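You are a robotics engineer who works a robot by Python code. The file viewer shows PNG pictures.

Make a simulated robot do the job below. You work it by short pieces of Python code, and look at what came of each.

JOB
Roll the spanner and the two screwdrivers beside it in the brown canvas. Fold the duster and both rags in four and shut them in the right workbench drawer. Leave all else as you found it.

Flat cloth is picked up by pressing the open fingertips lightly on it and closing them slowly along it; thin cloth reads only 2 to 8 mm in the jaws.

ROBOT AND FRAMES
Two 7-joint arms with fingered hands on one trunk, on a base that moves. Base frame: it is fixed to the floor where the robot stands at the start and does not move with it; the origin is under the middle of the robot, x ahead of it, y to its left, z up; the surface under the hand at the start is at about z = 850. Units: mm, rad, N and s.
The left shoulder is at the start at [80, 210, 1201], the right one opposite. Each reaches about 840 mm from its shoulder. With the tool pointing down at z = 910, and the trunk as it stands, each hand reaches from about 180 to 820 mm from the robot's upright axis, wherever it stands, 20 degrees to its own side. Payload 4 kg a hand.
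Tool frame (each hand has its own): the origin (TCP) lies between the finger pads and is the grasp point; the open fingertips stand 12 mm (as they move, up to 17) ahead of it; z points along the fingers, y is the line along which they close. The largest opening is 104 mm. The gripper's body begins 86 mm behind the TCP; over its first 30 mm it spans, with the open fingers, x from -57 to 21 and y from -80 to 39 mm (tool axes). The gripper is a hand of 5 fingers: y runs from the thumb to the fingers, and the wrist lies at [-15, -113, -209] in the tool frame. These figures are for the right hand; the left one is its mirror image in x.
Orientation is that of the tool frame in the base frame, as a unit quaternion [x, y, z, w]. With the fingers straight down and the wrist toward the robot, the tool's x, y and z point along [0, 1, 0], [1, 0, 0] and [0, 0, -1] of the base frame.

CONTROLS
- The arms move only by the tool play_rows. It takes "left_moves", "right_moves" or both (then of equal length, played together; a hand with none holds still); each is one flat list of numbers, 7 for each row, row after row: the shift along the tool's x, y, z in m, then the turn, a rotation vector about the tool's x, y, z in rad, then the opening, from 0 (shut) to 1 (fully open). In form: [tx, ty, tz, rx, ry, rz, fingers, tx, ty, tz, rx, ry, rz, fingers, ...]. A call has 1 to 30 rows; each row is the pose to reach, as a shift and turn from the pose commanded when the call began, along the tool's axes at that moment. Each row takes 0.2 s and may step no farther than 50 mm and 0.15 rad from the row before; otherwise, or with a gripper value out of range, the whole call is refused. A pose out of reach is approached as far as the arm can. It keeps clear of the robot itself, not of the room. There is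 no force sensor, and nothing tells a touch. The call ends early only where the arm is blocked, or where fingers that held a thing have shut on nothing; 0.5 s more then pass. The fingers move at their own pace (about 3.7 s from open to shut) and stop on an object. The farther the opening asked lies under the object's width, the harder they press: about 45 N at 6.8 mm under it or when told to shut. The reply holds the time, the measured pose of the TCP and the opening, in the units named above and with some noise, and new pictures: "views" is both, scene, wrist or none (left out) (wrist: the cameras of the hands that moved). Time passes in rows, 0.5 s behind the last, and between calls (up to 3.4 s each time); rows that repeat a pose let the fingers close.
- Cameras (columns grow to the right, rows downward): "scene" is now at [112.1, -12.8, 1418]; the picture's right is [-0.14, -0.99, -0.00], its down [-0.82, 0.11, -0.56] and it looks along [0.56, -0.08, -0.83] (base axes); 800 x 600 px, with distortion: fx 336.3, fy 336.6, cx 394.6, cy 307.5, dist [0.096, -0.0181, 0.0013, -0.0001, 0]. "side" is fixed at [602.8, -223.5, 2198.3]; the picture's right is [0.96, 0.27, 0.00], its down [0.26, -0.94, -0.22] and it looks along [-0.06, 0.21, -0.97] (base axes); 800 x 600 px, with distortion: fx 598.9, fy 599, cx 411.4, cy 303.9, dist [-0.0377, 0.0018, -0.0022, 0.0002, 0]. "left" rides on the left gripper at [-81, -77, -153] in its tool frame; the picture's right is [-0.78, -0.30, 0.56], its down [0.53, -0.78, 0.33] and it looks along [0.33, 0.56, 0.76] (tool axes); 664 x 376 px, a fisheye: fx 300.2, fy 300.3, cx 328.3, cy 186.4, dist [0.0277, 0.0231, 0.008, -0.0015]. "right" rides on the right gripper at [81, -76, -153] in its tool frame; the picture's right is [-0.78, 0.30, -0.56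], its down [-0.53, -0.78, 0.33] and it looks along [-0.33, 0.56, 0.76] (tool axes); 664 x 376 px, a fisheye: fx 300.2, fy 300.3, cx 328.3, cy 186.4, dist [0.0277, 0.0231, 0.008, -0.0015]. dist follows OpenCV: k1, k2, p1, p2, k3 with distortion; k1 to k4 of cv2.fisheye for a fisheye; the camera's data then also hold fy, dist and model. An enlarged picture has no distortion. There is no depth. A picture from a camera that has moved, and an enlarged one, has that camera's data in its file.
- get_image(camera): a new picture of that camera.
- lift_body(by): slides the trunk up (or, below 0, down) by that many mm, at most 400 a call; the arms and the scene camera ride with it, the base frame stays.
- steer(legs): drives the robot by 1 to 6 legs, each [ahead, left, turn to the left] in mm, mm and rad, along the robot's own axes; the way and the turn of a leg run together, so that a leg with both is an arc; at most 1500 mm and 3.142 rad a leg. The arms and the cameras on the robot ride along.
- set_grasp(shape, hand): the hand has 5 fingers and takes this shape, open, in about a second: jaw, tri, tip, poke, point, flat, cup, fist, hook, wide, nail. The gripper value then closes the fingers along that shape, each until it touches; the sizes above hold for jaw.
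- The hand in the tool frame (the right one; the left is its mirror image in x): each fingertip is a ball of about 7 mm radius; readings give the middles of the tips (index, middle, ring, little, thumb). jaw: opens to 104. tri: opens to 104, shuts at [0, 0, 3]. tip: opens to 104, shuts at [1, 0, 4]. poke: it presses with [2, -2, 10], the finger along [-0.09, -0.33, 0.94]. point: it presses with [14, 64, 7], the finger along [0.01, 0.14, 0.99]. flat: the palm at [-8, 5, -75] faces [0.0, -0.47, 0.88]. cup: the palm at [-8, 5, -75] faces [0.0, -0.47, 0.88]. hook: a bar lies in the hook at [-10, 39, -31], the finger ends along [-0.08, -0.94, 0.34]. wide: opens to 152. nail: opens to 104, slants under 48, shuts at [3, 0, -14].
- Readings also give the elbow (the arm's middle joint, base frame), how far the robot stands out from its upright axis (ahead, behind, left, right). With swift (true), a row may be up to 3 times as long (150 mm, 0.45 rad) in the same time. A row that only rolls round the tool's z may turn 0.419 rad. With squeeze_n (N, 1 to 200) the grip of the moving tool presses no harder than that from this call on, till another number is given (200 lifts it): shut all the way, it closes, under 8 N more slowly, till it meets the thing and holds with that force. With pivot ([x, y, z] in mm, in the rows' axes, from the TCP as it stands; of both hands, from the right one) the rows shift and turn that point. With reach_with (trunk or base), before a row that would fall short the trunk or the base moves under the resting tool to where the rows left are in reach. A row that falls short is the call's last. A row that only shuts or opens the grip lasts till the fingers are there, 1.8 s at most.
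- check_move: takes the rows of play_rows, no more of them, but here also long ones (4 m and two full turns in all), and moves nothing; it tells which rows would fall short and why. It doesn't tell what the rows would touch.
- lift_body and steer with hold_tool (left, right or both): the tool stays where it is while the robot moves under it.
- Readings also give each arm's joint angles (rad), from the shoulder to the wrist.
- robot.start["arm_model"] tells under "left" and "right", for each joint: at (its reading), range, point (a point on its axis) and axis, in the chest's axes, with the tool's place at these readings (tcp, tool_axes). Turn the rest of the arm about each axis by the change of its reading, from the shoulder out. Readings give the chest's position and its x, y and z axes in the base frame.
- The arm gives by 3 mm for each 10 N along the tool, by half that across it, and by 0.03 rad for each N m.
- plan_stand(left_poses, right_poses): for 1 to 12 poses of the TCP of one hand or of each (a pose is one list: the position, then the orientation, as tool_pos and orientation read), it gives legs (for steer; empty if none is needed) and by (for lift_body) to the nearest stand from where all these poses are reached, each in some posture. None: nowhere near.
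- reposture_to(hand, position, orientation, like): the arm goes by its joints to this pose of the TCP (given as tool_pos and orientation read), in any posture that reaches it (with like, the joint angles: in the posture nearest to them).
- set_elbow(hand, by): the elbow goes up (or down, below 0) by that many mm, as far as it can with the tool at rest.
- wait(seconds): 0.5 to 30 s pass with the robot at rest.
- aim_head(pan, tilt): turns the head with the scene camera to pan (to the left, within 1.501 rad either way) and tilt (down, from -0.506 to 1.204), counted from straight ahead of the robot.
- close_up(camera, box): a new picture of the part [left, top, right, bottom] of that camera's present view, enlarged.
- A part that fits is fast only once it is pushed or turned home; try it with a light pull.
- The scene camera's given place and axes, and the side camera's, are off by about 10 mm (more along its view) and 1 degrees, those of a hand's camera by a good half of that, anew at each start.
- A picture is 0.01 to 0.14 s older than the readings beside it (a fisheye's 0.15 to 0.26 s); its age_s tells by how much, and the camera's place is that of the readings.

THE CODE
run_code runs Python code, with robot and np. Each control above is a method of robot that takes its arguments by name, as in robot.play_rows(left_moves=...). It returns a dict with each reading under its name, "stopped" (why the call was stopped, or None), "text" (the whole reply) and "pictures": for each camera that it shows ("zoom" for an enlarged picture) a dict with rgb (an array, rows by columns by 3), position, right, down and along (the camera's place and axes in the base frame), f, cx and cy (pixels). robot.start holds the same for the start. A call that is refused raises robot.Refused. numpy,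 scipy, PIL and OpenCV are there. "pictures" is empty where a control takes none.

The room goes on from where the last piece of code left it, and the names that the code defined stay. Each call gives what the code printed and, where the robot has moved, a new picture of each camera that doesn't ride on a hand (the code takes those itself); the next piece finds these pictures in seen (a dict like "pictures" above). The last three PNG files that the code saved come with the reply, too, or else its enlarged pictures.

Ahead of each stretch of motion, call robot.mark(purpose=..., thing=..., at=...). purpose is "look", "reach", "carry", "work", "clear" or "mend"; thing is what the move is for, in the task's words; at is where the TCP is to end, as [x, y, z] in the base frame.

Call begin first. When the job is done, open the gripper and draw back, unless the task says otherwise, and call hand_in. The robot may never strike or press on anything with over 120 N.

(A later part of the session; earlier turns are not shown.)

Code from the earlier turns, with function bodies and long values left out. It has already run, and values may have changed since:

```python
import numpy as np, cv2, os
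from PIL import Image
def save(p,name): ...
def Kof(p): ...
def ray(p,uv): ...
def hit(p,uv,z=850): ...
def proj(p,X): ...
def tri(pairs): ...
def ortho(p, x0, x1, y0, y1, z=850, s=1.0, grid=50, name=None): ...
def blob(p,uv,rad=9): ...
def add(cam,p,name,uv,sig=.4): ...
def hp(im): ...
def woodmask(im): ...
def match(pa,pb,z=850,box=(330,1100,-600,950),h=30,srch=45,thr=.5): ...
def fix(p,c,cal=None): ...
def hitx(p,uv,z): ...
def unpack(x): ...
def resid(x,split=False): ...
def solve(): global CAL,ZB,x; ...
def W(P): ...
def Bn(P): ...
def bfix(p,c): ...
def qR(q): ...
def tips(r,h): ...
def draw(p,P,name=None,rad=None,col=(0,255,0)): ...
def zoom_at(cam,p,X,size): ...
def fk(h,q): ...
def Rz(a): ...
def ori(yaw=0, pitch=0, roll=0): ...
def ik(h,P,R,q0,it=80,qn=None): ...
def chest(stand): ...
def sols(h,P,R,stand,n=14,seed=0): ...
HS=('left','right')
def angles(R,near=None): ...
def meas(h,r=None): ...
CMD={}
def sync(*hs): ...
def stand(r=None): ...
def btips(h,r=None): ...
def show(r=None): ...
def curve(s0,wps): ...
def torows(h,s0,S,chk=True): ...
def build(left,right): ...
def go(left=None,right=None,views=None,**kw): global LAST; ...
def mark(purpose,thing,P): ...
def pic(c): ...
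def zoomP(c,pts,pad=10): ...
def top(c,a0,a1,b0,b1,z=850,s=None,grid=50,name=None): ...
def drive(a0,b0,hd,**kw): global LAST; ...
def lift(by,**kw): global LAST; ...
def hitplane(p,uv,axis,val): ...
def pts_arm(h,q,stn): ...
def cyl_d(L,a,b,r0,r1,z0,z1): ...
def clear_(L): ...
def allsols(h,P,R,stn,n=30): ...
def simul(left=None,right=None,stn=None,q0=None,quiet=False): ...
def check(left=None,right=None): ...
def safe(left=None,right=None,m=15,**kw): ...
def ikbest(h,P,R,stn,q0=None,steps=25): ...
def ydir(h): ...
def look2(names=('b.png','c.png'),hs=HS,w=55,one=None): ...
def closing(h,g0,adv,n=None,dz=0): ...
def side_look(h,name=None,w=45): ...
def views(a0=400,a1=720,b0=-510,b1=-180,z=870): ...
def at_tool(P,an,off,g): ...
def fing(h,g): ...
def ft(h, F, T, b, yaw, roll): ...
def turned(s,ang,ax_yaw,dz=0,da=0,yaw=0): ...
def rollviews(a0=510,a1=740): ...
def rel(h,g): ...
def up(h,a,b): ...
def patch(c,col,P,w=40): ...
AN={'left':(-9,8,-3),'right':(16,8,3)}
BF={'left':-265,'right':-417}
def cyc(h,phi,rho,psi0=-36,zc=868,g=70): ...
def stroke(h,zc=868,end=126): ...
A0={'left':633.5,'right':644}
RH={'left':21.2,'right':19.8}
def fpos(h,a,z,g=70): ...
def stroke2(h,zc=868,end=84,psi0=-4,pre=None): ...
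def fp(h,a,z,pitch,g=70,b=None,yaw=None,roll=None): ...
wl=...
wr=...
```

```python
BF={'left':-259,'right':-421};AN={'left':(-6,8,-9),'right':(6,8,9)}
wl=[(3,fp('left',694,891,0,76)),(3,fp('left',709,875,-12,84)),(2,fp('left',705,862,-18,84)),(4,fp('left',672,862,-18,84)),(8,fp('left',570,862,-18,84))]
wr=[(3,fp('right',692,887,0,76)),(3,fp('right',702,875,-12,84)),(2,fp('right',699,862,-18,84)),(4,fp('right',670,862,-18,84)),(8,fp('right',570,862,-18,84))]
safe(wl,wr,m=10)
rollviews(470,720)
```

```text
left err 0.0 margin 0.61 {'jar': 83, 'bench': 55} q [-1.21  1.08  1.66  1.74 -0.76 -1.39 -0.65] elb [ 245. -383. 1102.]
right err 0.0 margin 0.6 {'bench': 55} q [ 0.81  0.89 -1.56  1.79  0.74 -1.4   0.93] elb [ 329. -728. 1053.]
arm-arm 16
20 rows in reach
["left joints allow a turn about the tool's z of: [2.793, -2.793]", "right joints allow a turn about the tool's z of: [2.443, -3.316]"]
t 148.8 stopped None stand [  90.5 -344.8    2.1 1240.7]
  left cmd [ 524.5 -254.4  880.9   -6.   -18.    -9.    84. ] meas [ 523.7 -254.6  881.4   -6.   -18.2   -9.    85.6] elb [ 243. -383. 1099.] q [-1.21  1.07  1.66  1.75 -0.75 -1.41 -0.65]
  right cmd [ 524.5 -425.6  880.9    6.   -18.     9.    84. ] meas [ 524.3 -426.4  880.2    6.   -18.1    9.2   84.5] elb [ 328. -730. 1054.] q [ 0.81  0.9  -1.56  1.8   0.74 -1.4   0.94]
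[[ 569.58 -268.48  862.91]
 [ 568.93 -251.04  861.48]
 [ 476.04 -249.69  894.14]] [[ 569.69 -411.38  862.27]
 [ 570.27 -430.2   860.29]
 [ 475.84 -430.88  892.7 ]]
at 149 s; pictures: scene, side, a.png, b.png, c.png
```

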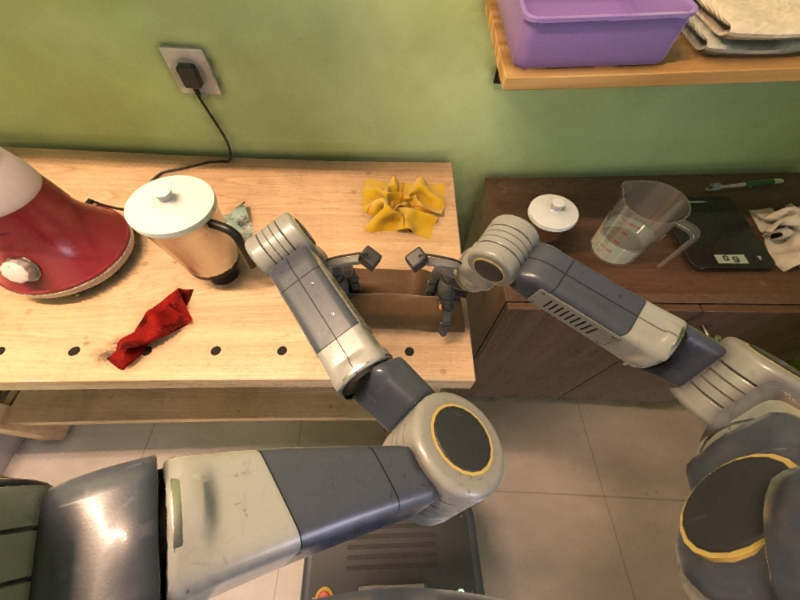

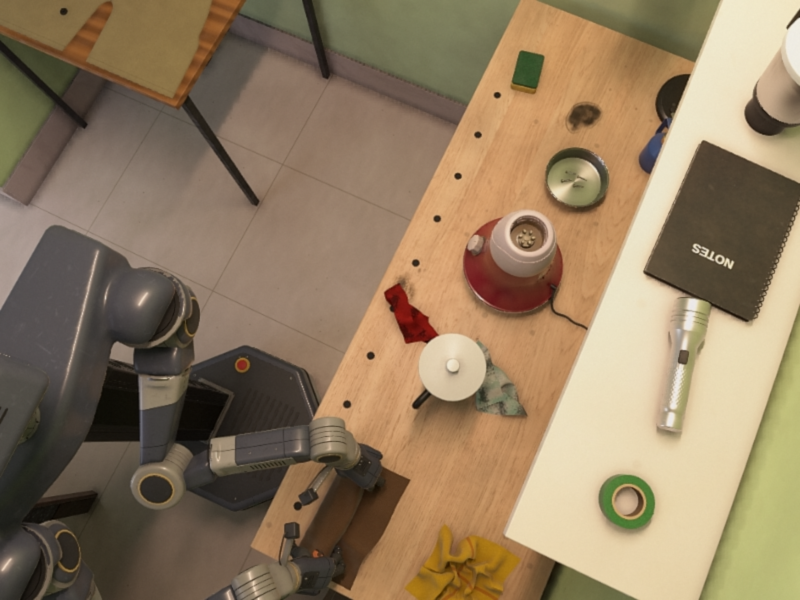

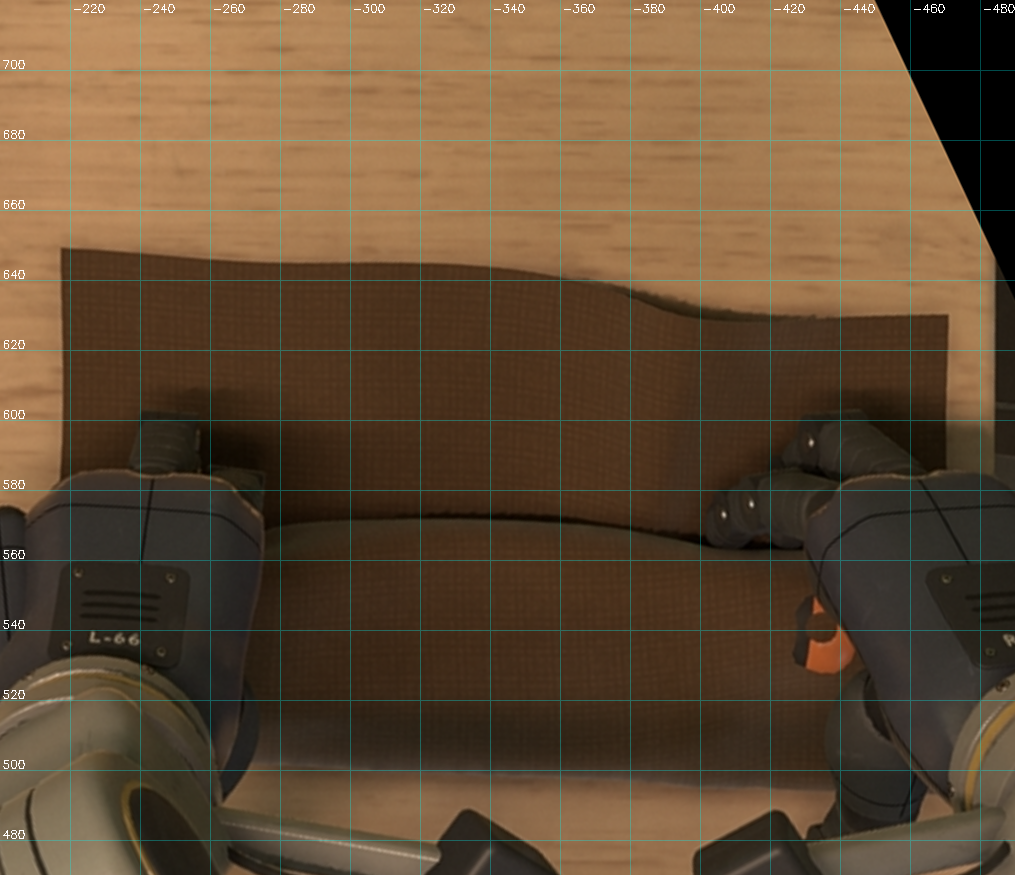

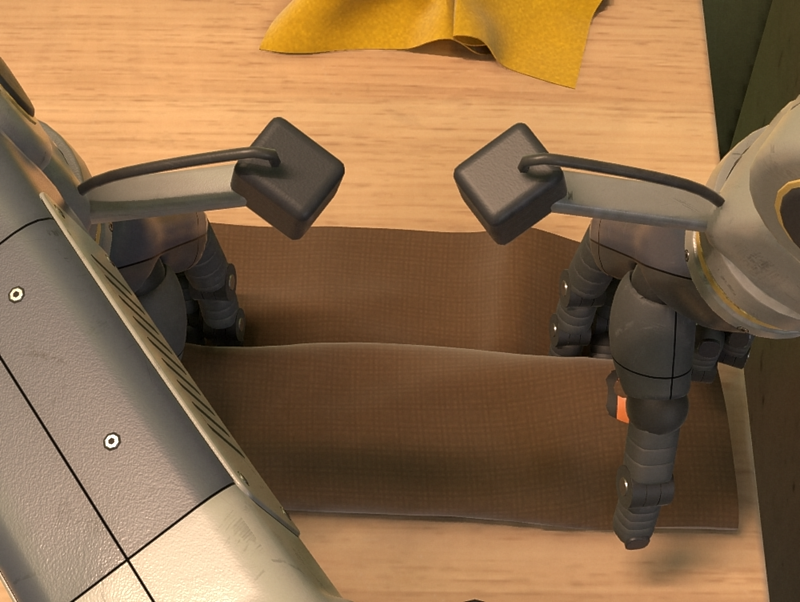

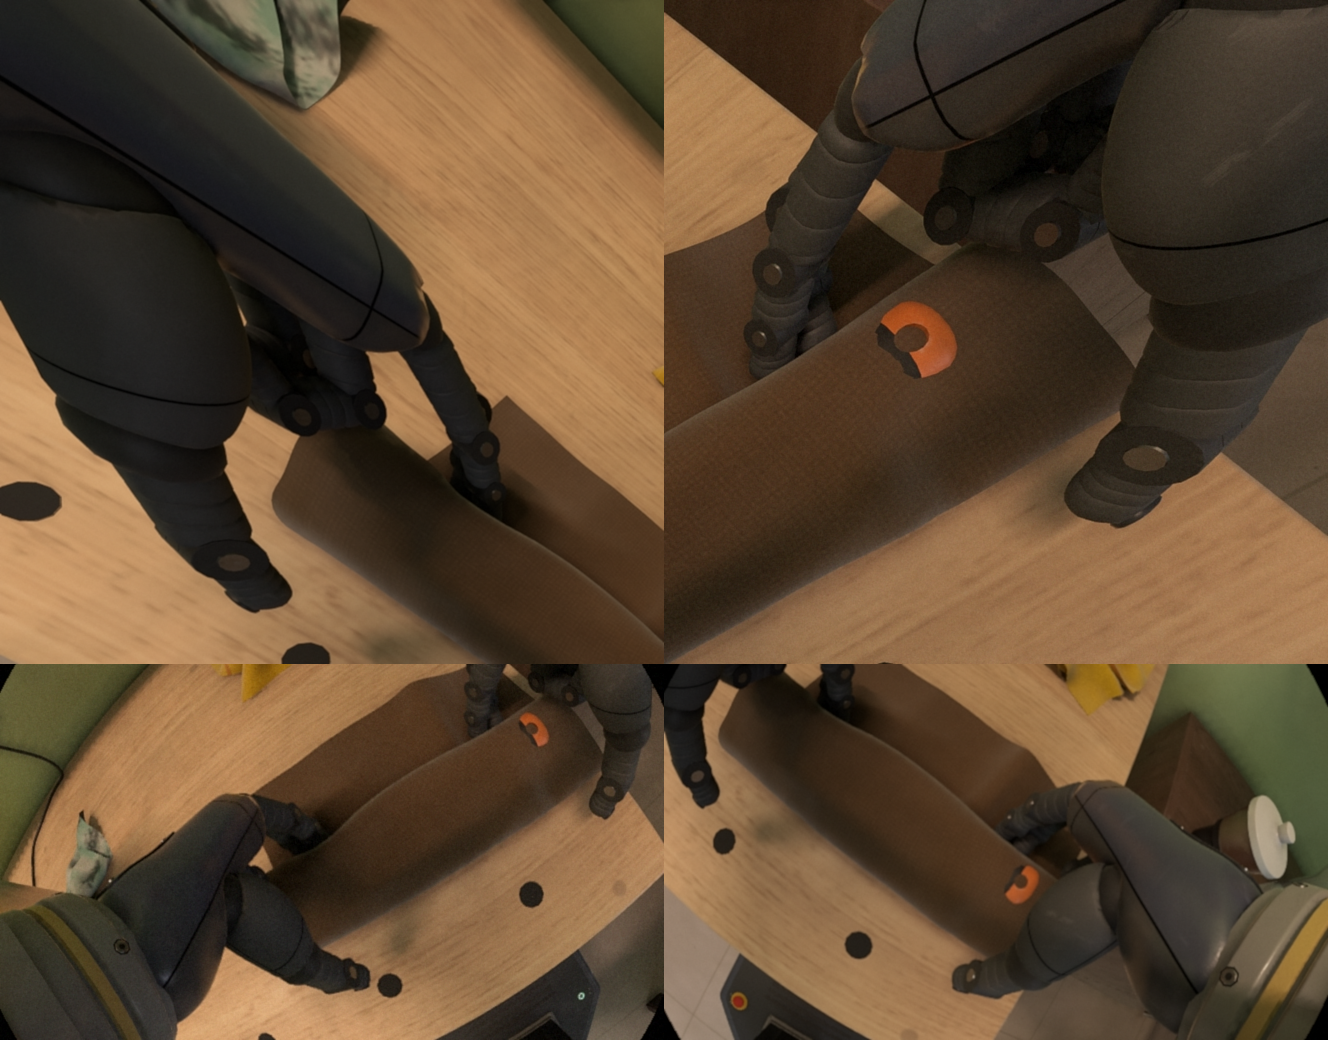

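```python
BF={'left':-263,'right':-418};AN={'left':(-12,6,-4),'right':(12,6,4)}
A0={'left':541,'right':541.5};RH={'left':21.8,'right':20.8}
pre=lambda h:[(2,at_tool([576,BF[h],874],((-7,-14,-8) if h=='left' else (7,-14,8)),fing(h,80),80)),(3,at_tool([562,BF[h],901],((-10,-3,-6) if h=='left' else (10,-3,6)),fing(h,72),72))]
mark('work','brown canvas',cyc('left',84,22,-6))
safe(stroke2('left',zc=869,psi0=-6,pre=pre('left')),stroke2('right',zc=869,psi0=-6,pre=pre('right')),m=10)
rollviews(470,720)
```

```text
left err 0.0 margin 0.19 {'jar': 108, 'bench': 60} q [-1.5   0.89  1.84  1.93 -0.24 -1.12 -0.87] elb [ 167. -367. 1055.]
right err 0.0 margin 0.43 {'bench': 60} q [ 1.04  0.83 -1.87  1.98  0.23 -1.11  0.99] elb [ 282. -751. 1044.]
arm-arm 8
20 rows in reach
Traceback (most recent call last):
  File "code65", line 6, in <module>
    safe(stroke2('left',zc=869,psi0=-6,pre=pre('left')),stroke2('right',zc=869,psi0=-6,pre=pre('right')),m=10)
    ~~~~^^^^^^^^^^^^^^^^^^^^^^^^^^^^^^^^^^^^^^^^^^^^^^^^^^^^^^^^^^^^^^^^^^^^^^^^^^^^^^^^^^^^^^^^^^^^^^^^^^^^^^
  File "code38", line 25, in safe
    raise RuntimeError('not played: clearance %d reach %s'%(c,ok))
RuntimeError: not played: clearance 8 reach True
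at 149 s; pictures: scene, side
```

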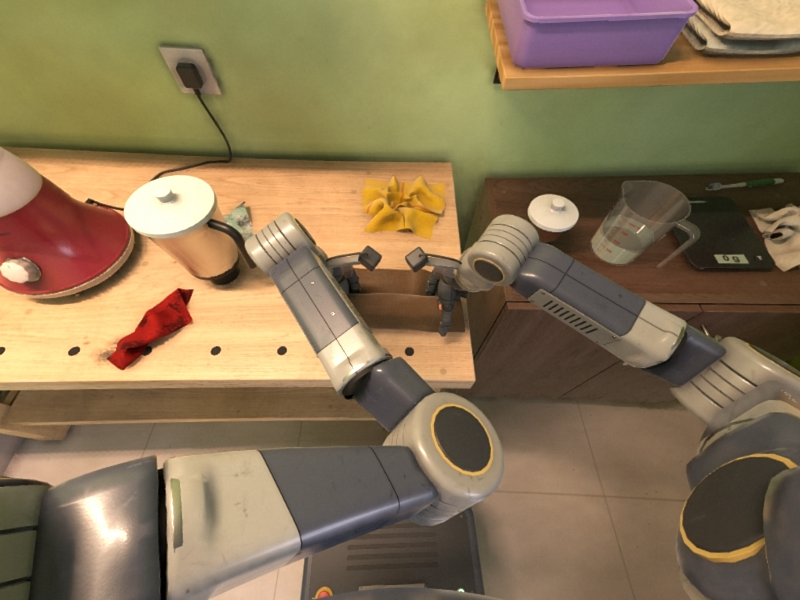

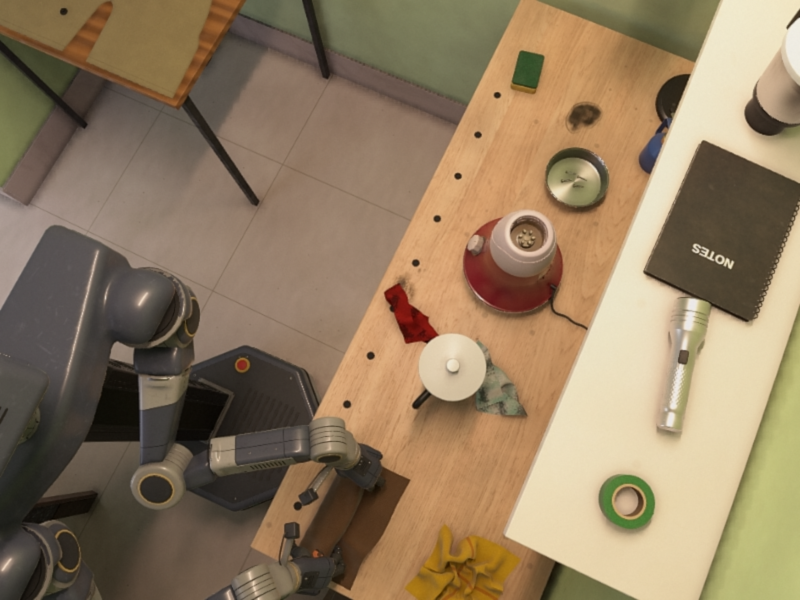

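```python
BF={'left':-262,'right':-419}
pre=lambda h:[(2,at_tool([576,BF[h]+(3 if h=='left' else -3),874],((-7,-14,-9) if h=='left' else (7,-14,9)),fing(h,80),80)),(3,at_tool([562,BF[h],901],((-11,-2,-7) if h=='left' else (11,-2,7)),fing(h,72),72))]
safe(stroke2('left',zc=869,psi0=-6,pre=pre('left')),stroke2('right',zc=869,psi0=-6,pre=pre('right')),m=10)
rollviews(470,720)
```

```text
left err 0.0 margin 0.2 {'jar': 104, 'bench': 60} q [-1.49  0.9   1.85  1.93 -0.25 -1.12 -0.89] elb [ 169. -370. 1059.]
right err 0.0 margin 0.43 {'bench': 60} q [ 1.05  0.81 -1.87  1.98  0.22 -1.11  0.97] elb [ 277. -749. 1040.]
arm-arm 19
20 rows in reach
["left joints allow a turn about the tool's z of: [1.396, -0.524]", "right joints allow a turn about the tool's z of: [1.222, -0.698]"]
t 153.1 stopped None stand [  89.6 -344.5    2.1 1240. ]
  left cmd [ 539.9 -253.7  882.8  -12.     6.    -4.    70. ] meas [ 538.6 -253.8  883.1  -12.1    5.7   -3.8   72.1] elb [ 168. -371. 1059.] q [-1.49  0.91  1.85  1.94 -0.25 -1.13 -0.9 ]
  right cmd [ 539.6 -427.3  882.2   12.     6.     4.    70. ] meas [ 540.7 -428.1  884.7   12.     6.4    4.    71.3] elb [ 277. -750. 1039.] q [ 1.04  0.82 -1.86  1.98  0.22 -1.12  0.97]
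[[ 577.69 -270.25  884.38]
 [ 581.9  -254.65  882.99]
 [ 498.27 -244.7   875.29]] [[ 582.08 -409.66  886.36]
 [ 584.51 -427.25  884.27]
 [ 499.54 -437.37  877.04]]
at 153 s; pictures: scene, side, a.png, b.png, c.png
```

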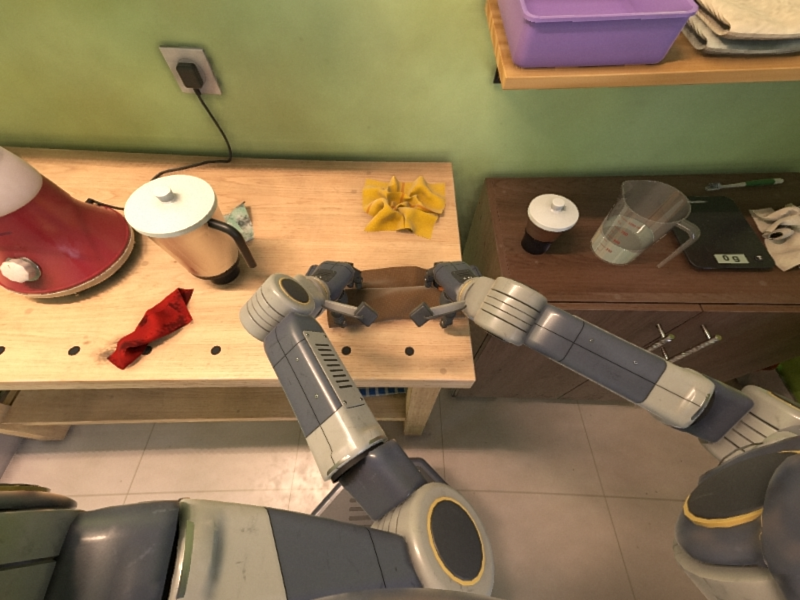

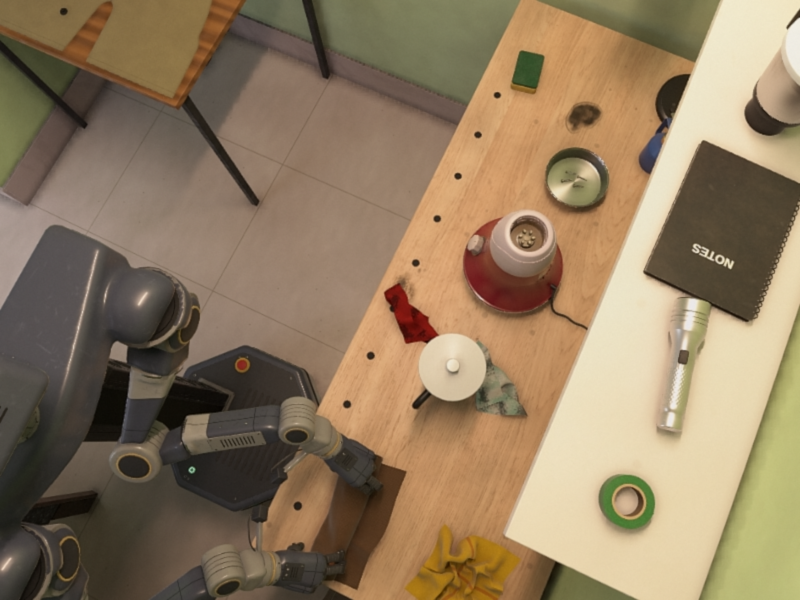

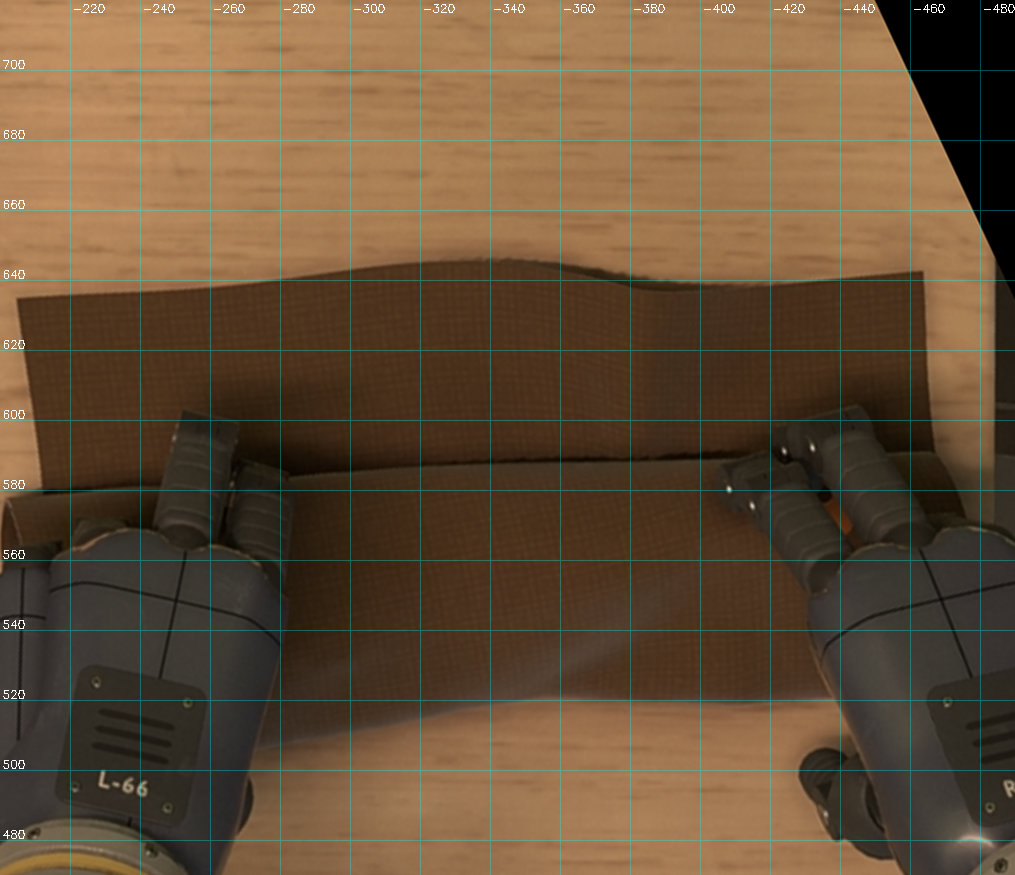

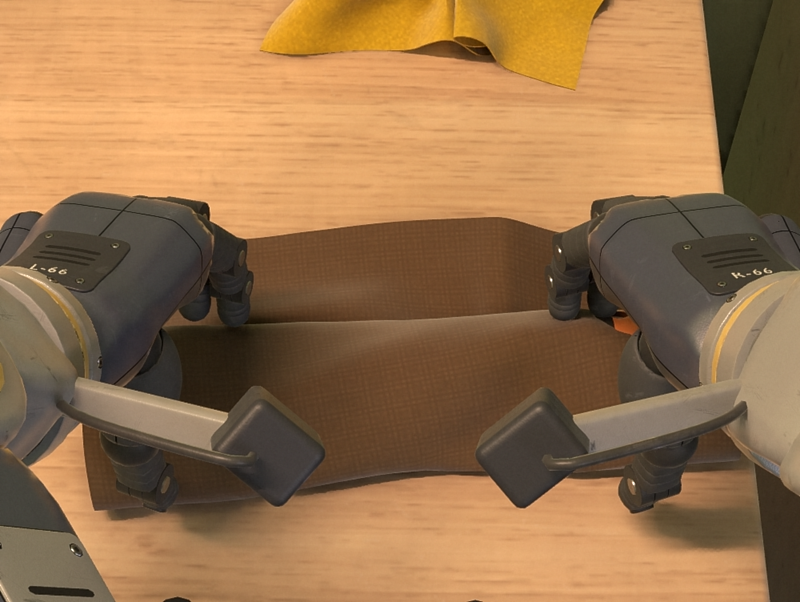

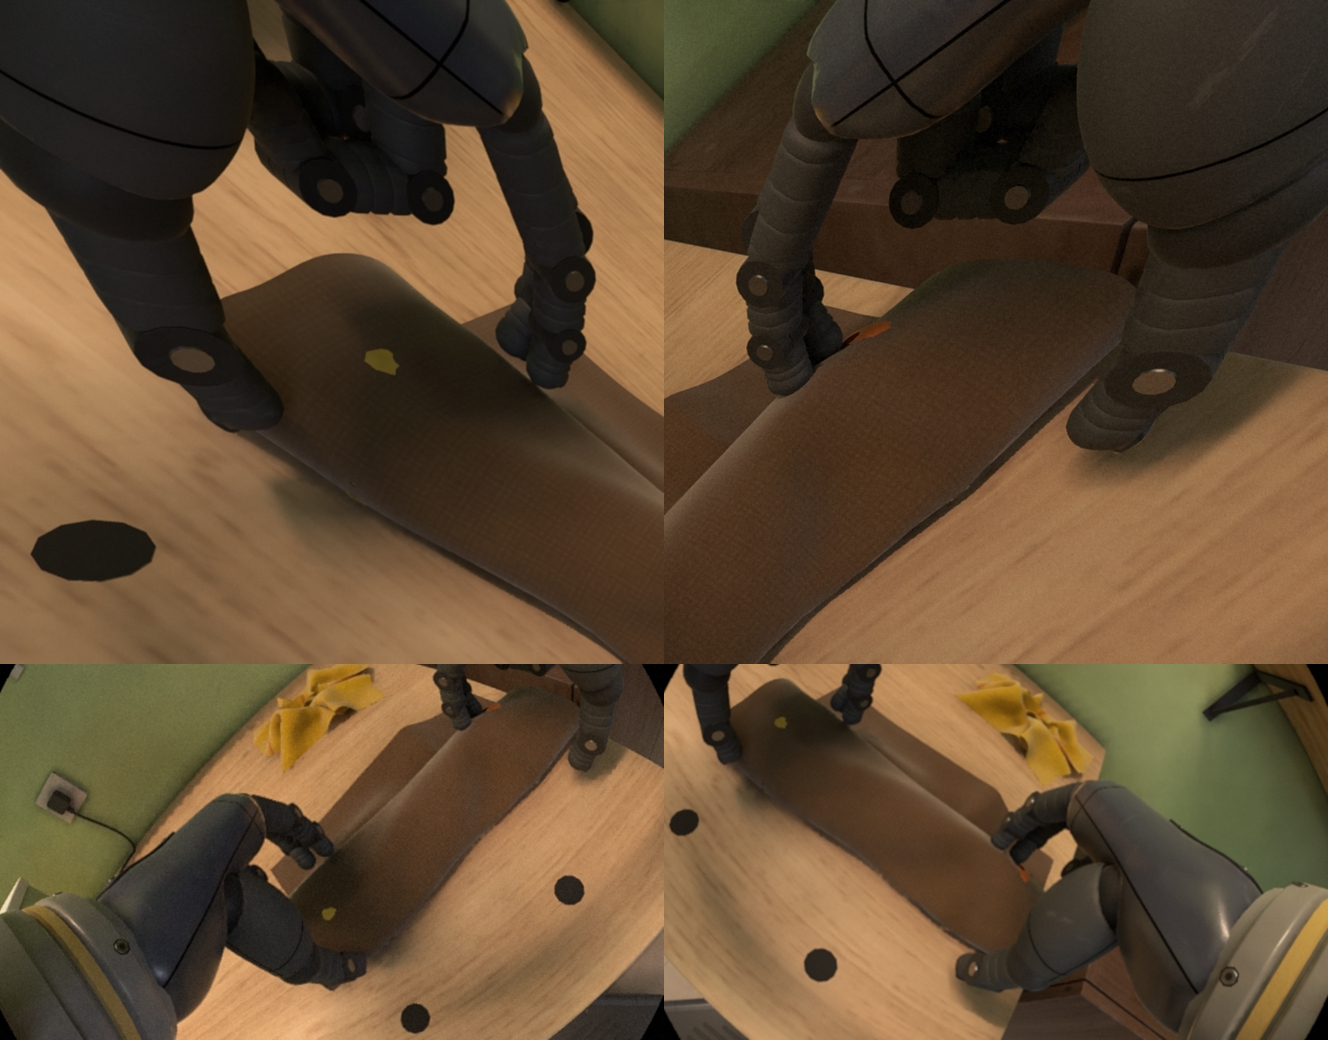

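```python
def handles(al,ar):
    for col,P in(('y',[al,-246,885]),('o',[ar,-440,885])):
        o=[patch(c,col,P,35) for c in('left','right','side','scene')];print(col,[(hit(x[0],x[1],884)[0],int(x[2])) if x else None for x in o])
handles(535,568)
```

```text
y [(array([ 531.9, -249.7,  884. ]), 1721), (array([ 532.3, -251.1,  884. ]), 786), (array([ 465.1, -246. ,  884. ]), 601), (array([ 578.3, -199.3,  884. ]), 822)]
o [(array([ 570.8, -436.3,  884. ]), 699), (array([ 571.4, -437.5,  884. ]), 1061), (array([ 572.2, -438. ,  884. ]), 779), (array([ 570.8, -435.2,  884. ]), 2431)]
at 153 s; pictures: 414_zoom.png, 416_zoom.png, 418_zoom.png
```

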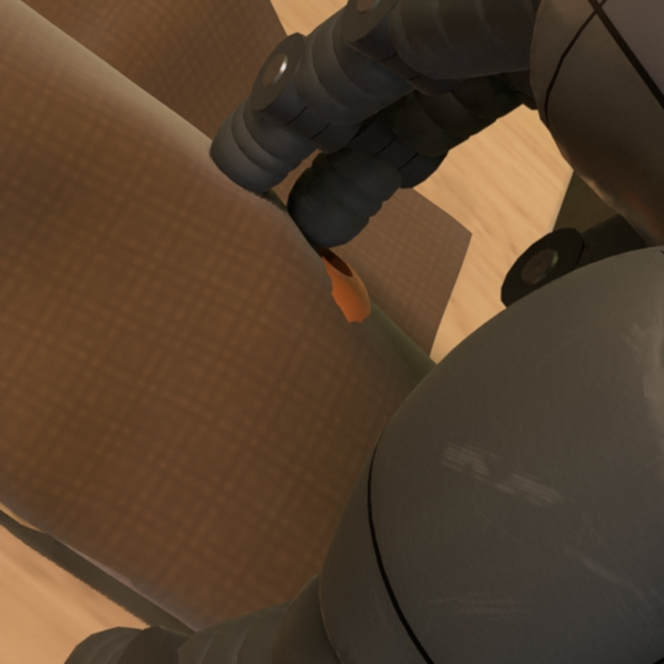

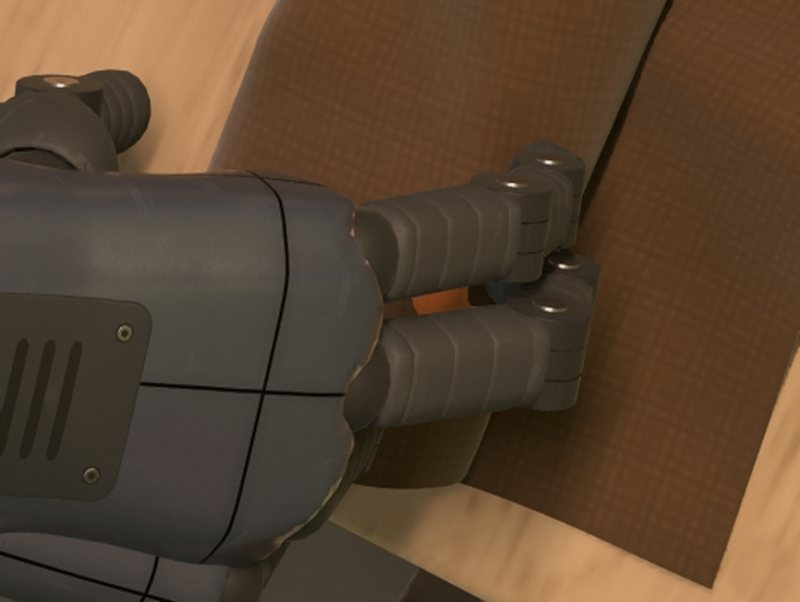

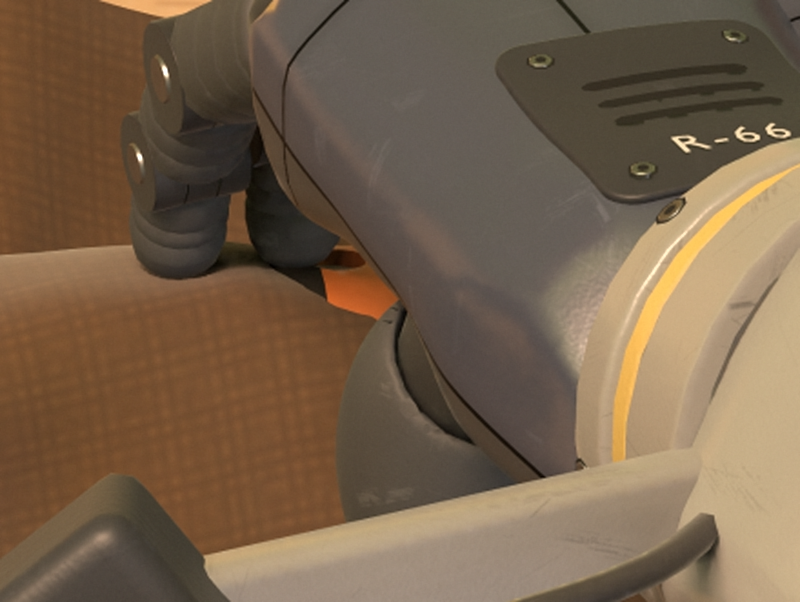

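```python
mark('reach','brown canvas',[465,-255,830])
safe([(5,[500,-240,925,-17,20,-1,80])],[(5,[515,-441,925,17,20,1,80])],m=10)
for h in HS:
    LAST=robot.set_grasp(shape='flat',hand=h);CMD[h][6]=104
show()
for h in HS:
    T=np.array(LAST[h+'_fingertips']);print(h,T,T@[0,-.47,.88],LAST[h+'_grip_width'])
Image.fromarray(np.hstack([pic('left')['rgb'],pic('right')['rgb']])).save('a.png')
T=btips('left');z=zoomP('right',[T[0],T[3],T[4],CMD['left'][:3]+[-100,0,100],T[0]+[20,0,-20]],10);save(z,'b.png');zfl=z
```

```text
left err 0.0 margin 0.05 {'jar': 111, 'bench': 79} q [-1.81  0.82  2.13  2.19  0.18 -1.08 -1.09] elb [  97. -349. 1044.]
right err 0.0 margin 0.38 {'bench': 79} q [ 1.35  0.85 -2.14  2.19 -0.1  -0.95  1.02] elb [ 218. -779. 1051.]
arm-arm 34
5 rows in reach
["left joints allow a turn about the tool's z of: [1.396, -0.698]", "right joints allow a turn about the tool's z of: [1.396, -1.047]"]
t 154.7 stopped None stand [  89.4 -344.7    2.1 1240.2]
  left cmd [ 500. -240.  925.  -17.   20.   -1.   80.] meas [ 499.5 -240.2  925.1  -16.9   20.    -0.9   82.6] elb [ 114. -376. 1072.] q [-1.72  0.94  2.16  2.2   0.19 -1.11 -1.24]
  right cmd [ 515. -441.  925.   17.   20.    1.   80.] meas [ 515.4 -441.7  924.6   16.7   19.8    1.1   80.2] elb [ 219. -779. 1049.] q [ 1.34  0.85 -2.13  2.19 -0.1  -0.97  1.02]
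t 156.5 stopped None stand [  89.4 -344.8    2.1 1240.2]
  left cmd [ 500. -240.  925.  -17.   20.   -1.  104.] meas [ 499.5 -240.3  925.1  -16.9   19.8   -0.9    0. ] elb [ 114. -376. 1072.] q [-1.72  0.94  2.15  2.2   0.19 -1.11 -1.24]
  right cmd [ 515. -441.  925.   17.   20.    1.  104.] meas [ 515.5 -441.7  924.5   16.7   19.7    1.1    0. ] elb [ 220. -778. 1049.] q [ 1.33  0.84 -2.13  2.19 -0.1  -0.97  1.02]
left [[-12.5  96.8 -24.4]
 [ 11.5 106.4 -20. ]
 [ 33.1  97.2 -23.7]
 [ 54.3  75.5 -36.5]
 [-39.8  55.8 -46.9]] [-66.97 -67.61 -66.54 -67.61 -67.5 ] 0.0
right [[ 12.   95.3 -22.8]
 [-10.9 104.2 -17.7]
 [-32.5  90.5 -18. ]
 [-55.9  67.5 -28.6]
 [ 46.4  53.6 -45.4]] [-64.86 -64.55 -58.38 -56.89 -65.14] 0.0
at 156 s; pictures: scene, side, a.png, b.png
```

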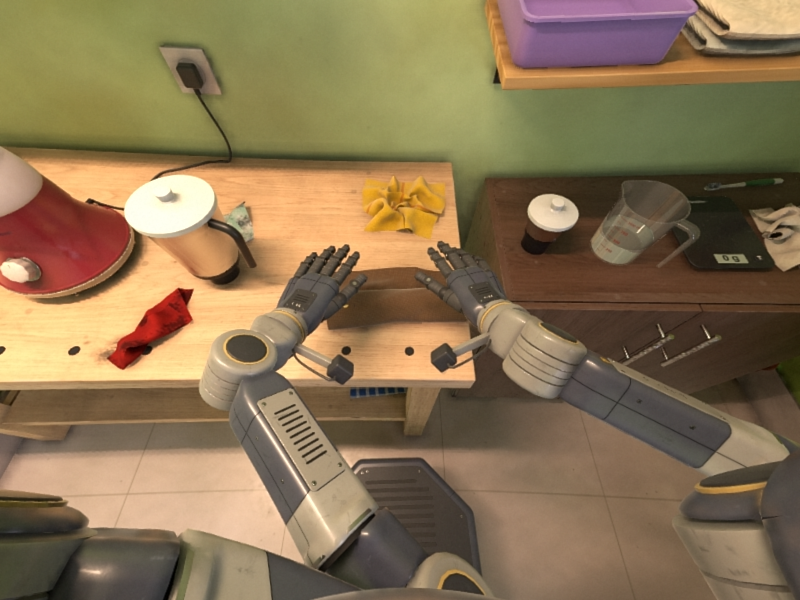

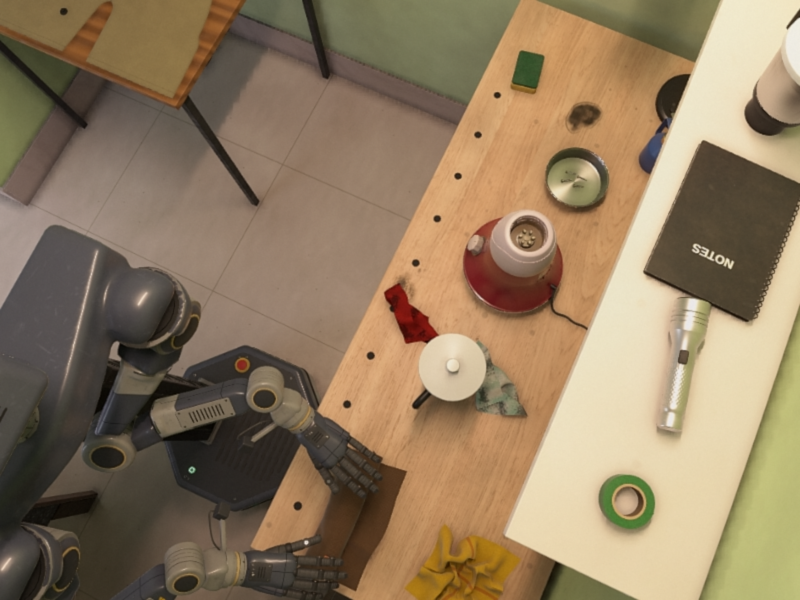

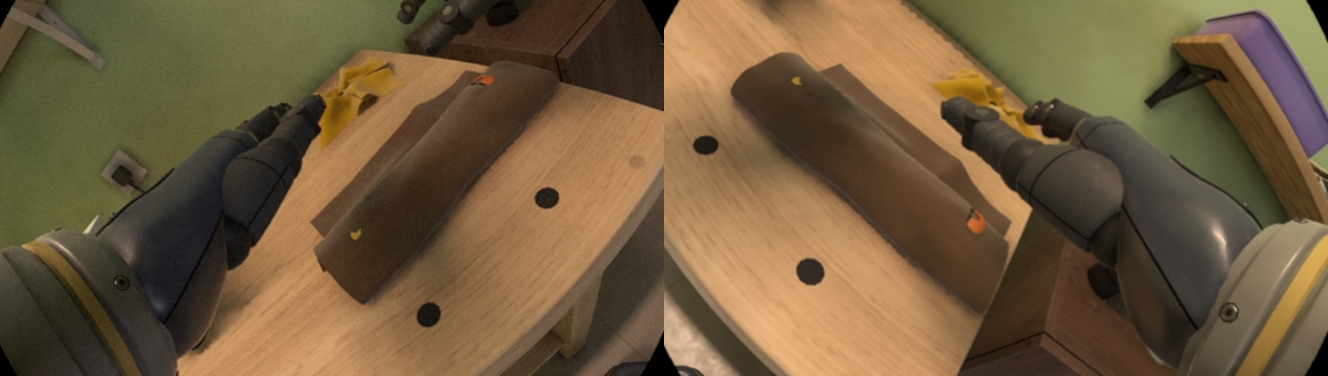

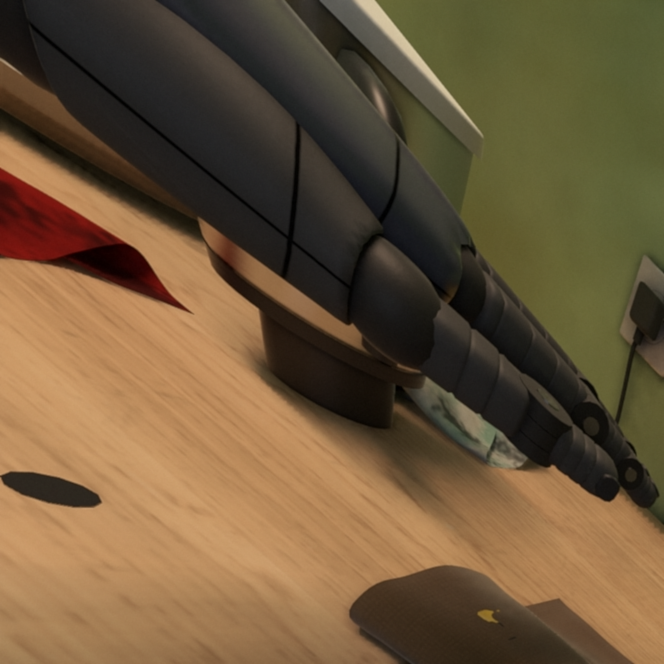

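```python
def totool(h,P):
    m=meas(h);return (np.array(P)-m[:3])@ori(*m[3:6])
def hit_toolx(p,h,uv,x):
    m=meas(h);R=ori(*m[3:6]);o=(p['position']-m[:3])@R;d=ray(p,uv)@R
    return o+d*((x-o[0])/d[:,0])[:,None]
nn=np.array([0,-.47,.883]);tt=np.array([0,.883,.47])
for name,uv,x in[('DIP',(630,471),-17),('PIP',(590,420),-15),('MCP',(466,280),-12),('thumb tip',(603,487),-43),('thumb IP under',(520,452),-34),('thumb MCP under',(385,362),-22),('thumb meta under',(290,290),-15),('thenar under',(150,178),-8)]:
    P=hit_toolx(zfl,'left',[uv],x)[0];print(name,P.round(1),'n',(P@nn).round(1),'t',(P@tt).round(1))
zs=zoomP('side',[T[0],T[3],T[4],CMD['left'][:3]+[-100,0,100],T[0]+[20,0,-20]],10);save(zs,'a.png')
T=btips('right');z=zoomP('left',[T[0],T[3],T[4],CMD['right'][:3]+[-100,0,100],T[0]+[20,0,-20]],10);save(z,'b.png')
```

```text
DIP [-17.   85.3 -36.2] n -72.1 t 58.3
PIP [-15.   66.9 -52.3] n -77.6 t 34.6
MCP [-12.   31.2 -79.1] n -84.5 t -9.6
thumb tip [-43.   57.6 -42.8] n -64.8 t 30.8
thumb IP under [-34.   31.8 -47.4] n -56.8 t 5.8
thumb MCP under [-22.    3.8 -60.2] n -54.9 t -24.9
thumb meta under [-15.   -9.3 -67.8] n -55.5 t -40.1
thenar under [ -8.  -23.3 -77.2] n -57.2 t -56.8
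at 156 s; pictures: a.png, b.png
```

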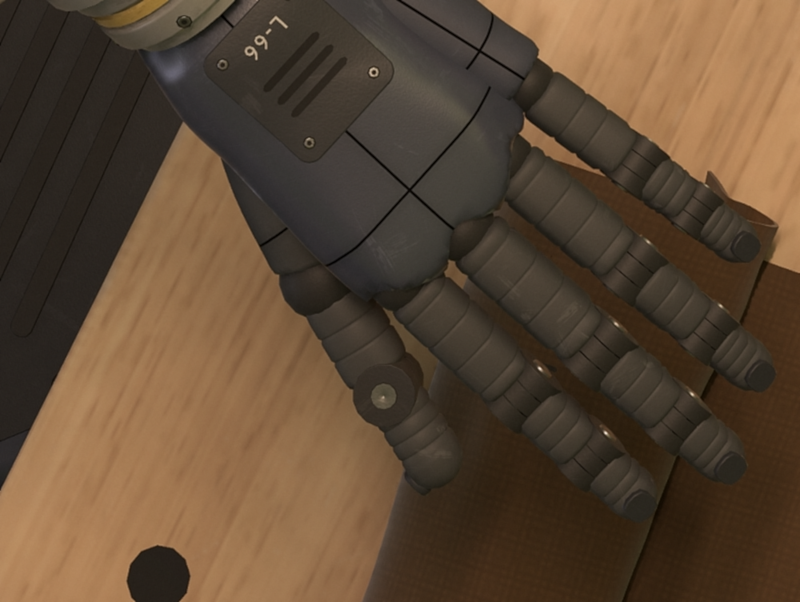

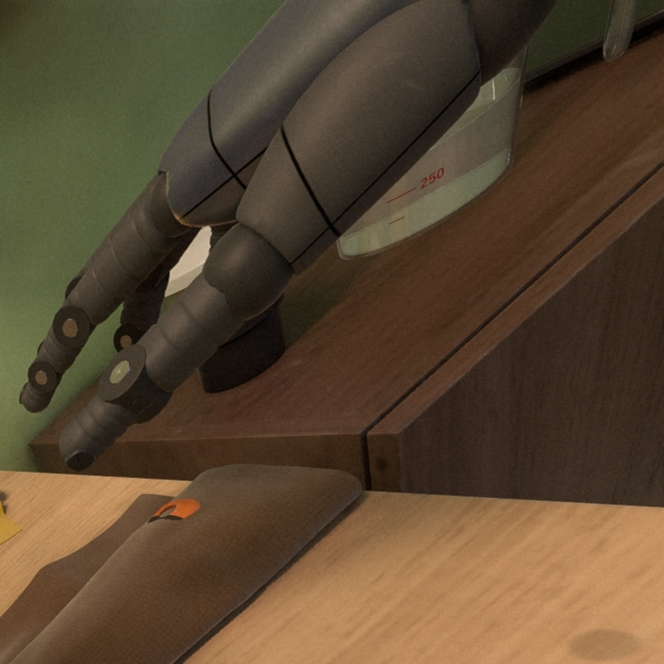

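```python
def flatmodel(h):
    ch=[[(-4,-10,-84.5,9.5),(-8.5,34.6,-77.6,8.5),(-11,58,-72,7.5),(-12.5,74,-67,7)],[(12,-8,-86,9.5),(11.8,40,-78.5,8.5),(11.6,67,-72.5,7.5),(11.5,84.5,-67.6,7)],
        [(25,-11,-85,9.5),(29,35,-77.5,8.5),(31.5,58,-72,7.5),(33,74.7,-66.5,7)],[(-40,27,-67.5,8),(-33,5,-66,10),(-21,-25,-67,12),(-8,-57,-74,17)]]
    L=[]
    for c in ch:
        c=np.array(c,float)
        for i in range(3):
            for u in np.linspace(0,1,12): L.append(c[i]+(c[i+1]-c[i])*u)
    L=np.array(L);P=np.outer(L[:,1],tt)+np.outer(L[:,2],nn);P[:,0]=L[:,0]*(1 if h=='left' else -1)
    return P,L[:,3]
def handlemodel(a,b0,sg):
    s=np.linspace(12,96,22);r=np.interp(s,[0,62,82,96],[16.5,16.5,12.5,13])
    return np.stack([np.full_like(s,a),b0+sg*s,869-(s-30).clip(0)*.07],1),r+2
def flatz(h,a,b,an,ha,press):
    P,r=flatmodel(h);P=P@ori(*an).T+[a,b,0]
    Q,q=handlemodel(ha,-233,-1) if h=='left' else handlemodel(ha,-449,1)
    d2=(r[:,None]+q[None])**2-((P[:,None,:2]-Q[None,:,:2])**2).sum(2)
    zz=np.where(d2>0,Q[None,:,2]+np.sqrt(d2.clip(0))-P[:,None,2],-1e9);i=np.unravel_index(zz.argmax(),zz.shape)
    return zz.max()-press,i[0]//36
FA={'left':(-17,27,-3),'right':(17,27,3)};HA={'left':532,'right':570};FB={'left':-252,'right':-430};FS={'left':464,'right':504}
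def flatpose(h,adv,press=3):
    a=FS[h]+2*adv;z,k=flatz(h,a,FB[h],FA[h],HA[h]+adv,press);return [a,FB[h],z,*FA[h],104],k
for h in HS: print([(np.round(flatpose(h,v)[0][2],1),flatpose(h,v)[1]) for v in range(0,85,8)])
def up_(s,dz): s=list(s);s[2]+=dz;return s
wl,wr=[[(6,up_(flatpose(h,0)[0],14)),(3,flatpose(h,0)[0])]+[(2,flatpose(h,v)[0]) for v in(7,15,24,32)] for h in HS]
simul(wl,wr);check(wl,wr)
```

```text
[(np.float64(823.7), np.int64(0)), (np.float64(822.4), np.int64(0)), (np.float64(820.1), np.int64(0)), (np.float64(818.1), np.int64(0)), (np.float64(816.6), np.int64(0)), (np.float64(818.1), np.int64(3)), (np.float64(821.0), np.int64(3)), (np.float64(822.9), np.int64(3)), (np.float64(824.8), np.int64(3)), (np.float64(826.0), np.int64(3)), (np.float64(826.8), np.int64(3))]
[(np.float64(823.6), np.int64(0)), (np.float64(821.8), np.int64(0)), (np.float64(819.5), np.int64(0)), (np.float64(817.7), np.int64(0)), (np.float64(816.2), np.int64(0)), (np.float64(819.1), np.int64(3)), (np.float64(821.4), np.int64(3)), (np.float64(823.4), np.int64(3)), (np.float64(825.3), np.int64(3)), (np.float64(826.2), np.int64(3)), (np.float64(827.0), np.int64(3))]
left err 0.06 margin 0.05 {'jar': 118, 'bench': 5} q [-1.69  0.79  2.35  1.77  0.69 -0.91 -1.63] elb [ 126. -352. 1040.]
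right err 0.0 margin 0.05 {'bench': 5} q [ 1.29  0.72 -2.24  1.71 -0.63 -0.57  1.48] elb [ 224. -753. 1024.]
arm-arm 71
17 rows left hand would fall short: row 6, 7, 8, 9, 10 (row 6: joint 1, 3 at its end (1 is at the shoulder); short by 12.0 mm and 0.017 rad; another posture of the arm reaches the last pose; with reach_with the robot looks for a place from which the rows are in reach)
left fingertips at the last pose, as now bent (base frame): [[545.0, -373.0, 883.0], [564.0, -357.0, 882.0], [566.0, -333.0, 880.0], [554.0, -302.0, 880.0], [491.0, -376.0, 886.0]]
right fingertips at the last pose, as now bent (base frame): [[567.0, -493.0, 880.0], [581.0, -514.0, 878.0], [573.0, -536.0, 872.0], [551.0, -564.0, 870.0], [514.0, -466.0, 882.0]]
at 156 s; pictures: scene, side
```

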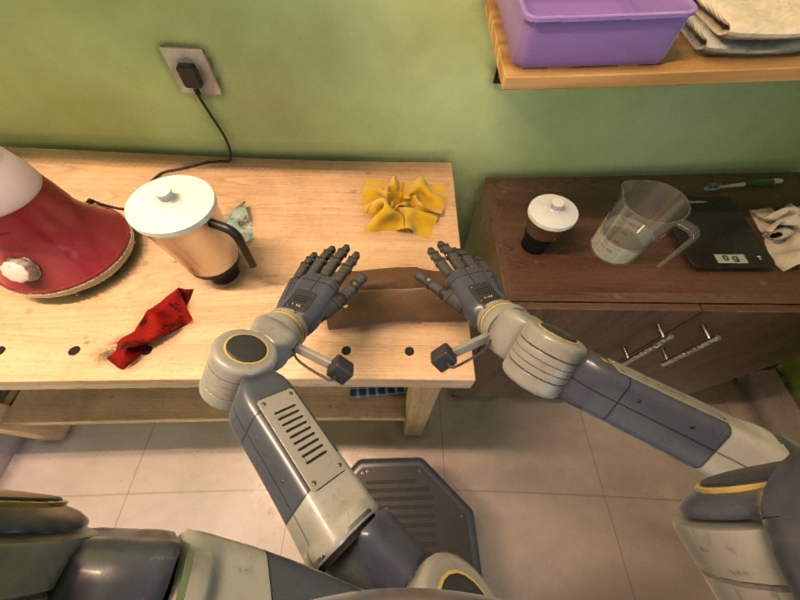

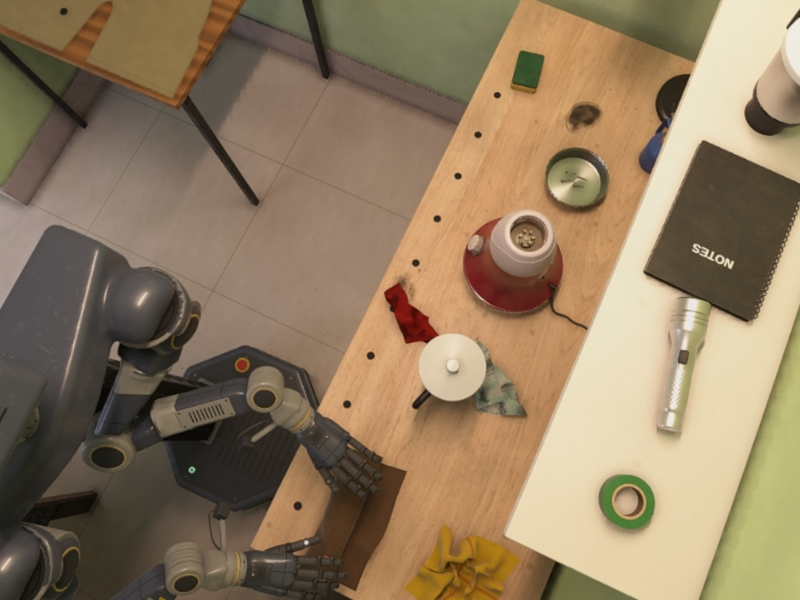

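```python
save_cmd={h:CMD[h].copy() for h in HS}
for da,dz in((0,-75),(-50,0),(-50,-75),(-70,-75)):
    c=stand();stn=(c[0]+da,c[1],c[2],c[3]+dz)
    for h in HS: CMD[h]=save_cmd[h]+[da,0,dz,0,0,0,0]
    wl,wr=[[(6,up_(flatpose(h,0)[0],14)),(3,flatpose(h,0)[0])]+[(2,flatpose(h,v)[0]) for v in(7,15,24,32,48,64,78)] for h in HS]
    print(da,dz);simul(wl,wr,stn=stn)
for h in HS: CMD[h]=save_cmd[h].copy()
```

```text
0 -75
left err 0.0 margin 0.05 {'jar': 86, 'bench': 5} q [-1.29  0.95  1.92  1.77  0.25 -1.02 -1.42] elb [ 220. -371.  996.]
right err 0.0 margin 0.16 {'bench': 5} q [ 0.98  0.86 -1.79  1.68 -0.04 -0.61  1.08] elb [ 295. -749.  975.]
arm-arm 76
-50 0
left err 0.0 margin 0.05 {'jar': 86, 'bench': 5} q [-1.13  0.7   1.71  1.39  0.44 -0.79 -1.39] elb [ 182. -314. 1013.]
right err 0.0 margin 0.27 {'bench': 5} q [ 0.8   0.77 -1.68  1.3  -0.2  -0.37  1.19] elb [ 265. -710. 1028.]
arm-arm 76
-50 -75
left err 0.0 margin 0.08 {'jar': 86, 'bench': 5} q [-1.14  0.84  1.68  1.59  0.22 -0.94 -1.25] elb [ 193. -340.  966.]
right err 0.0 margin 0.39 {'bench': 5} q [ 0.82  0.94 -1.69  1.5   0.06 -0.53  1.07] elb [ 283. -736.  990.]
arm-arm 76
-70 -75
left err 0.0 margin 0.15 {'jar': 86, 'bench': 5} q [-1.07  0.87  1.63  1.52  0.19 -0.92 -1.26] elb [ 191. -337.  972.]
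right err 0.0 margin 0.4 {'bench': 5} q [ 0.77  0.97 -1.66  1.42  0.1  -0.5   1.06] elb [ 277. -730.  997.]
arm-arm 76
at 156 s; pictures: none, as the robot has not moved
```

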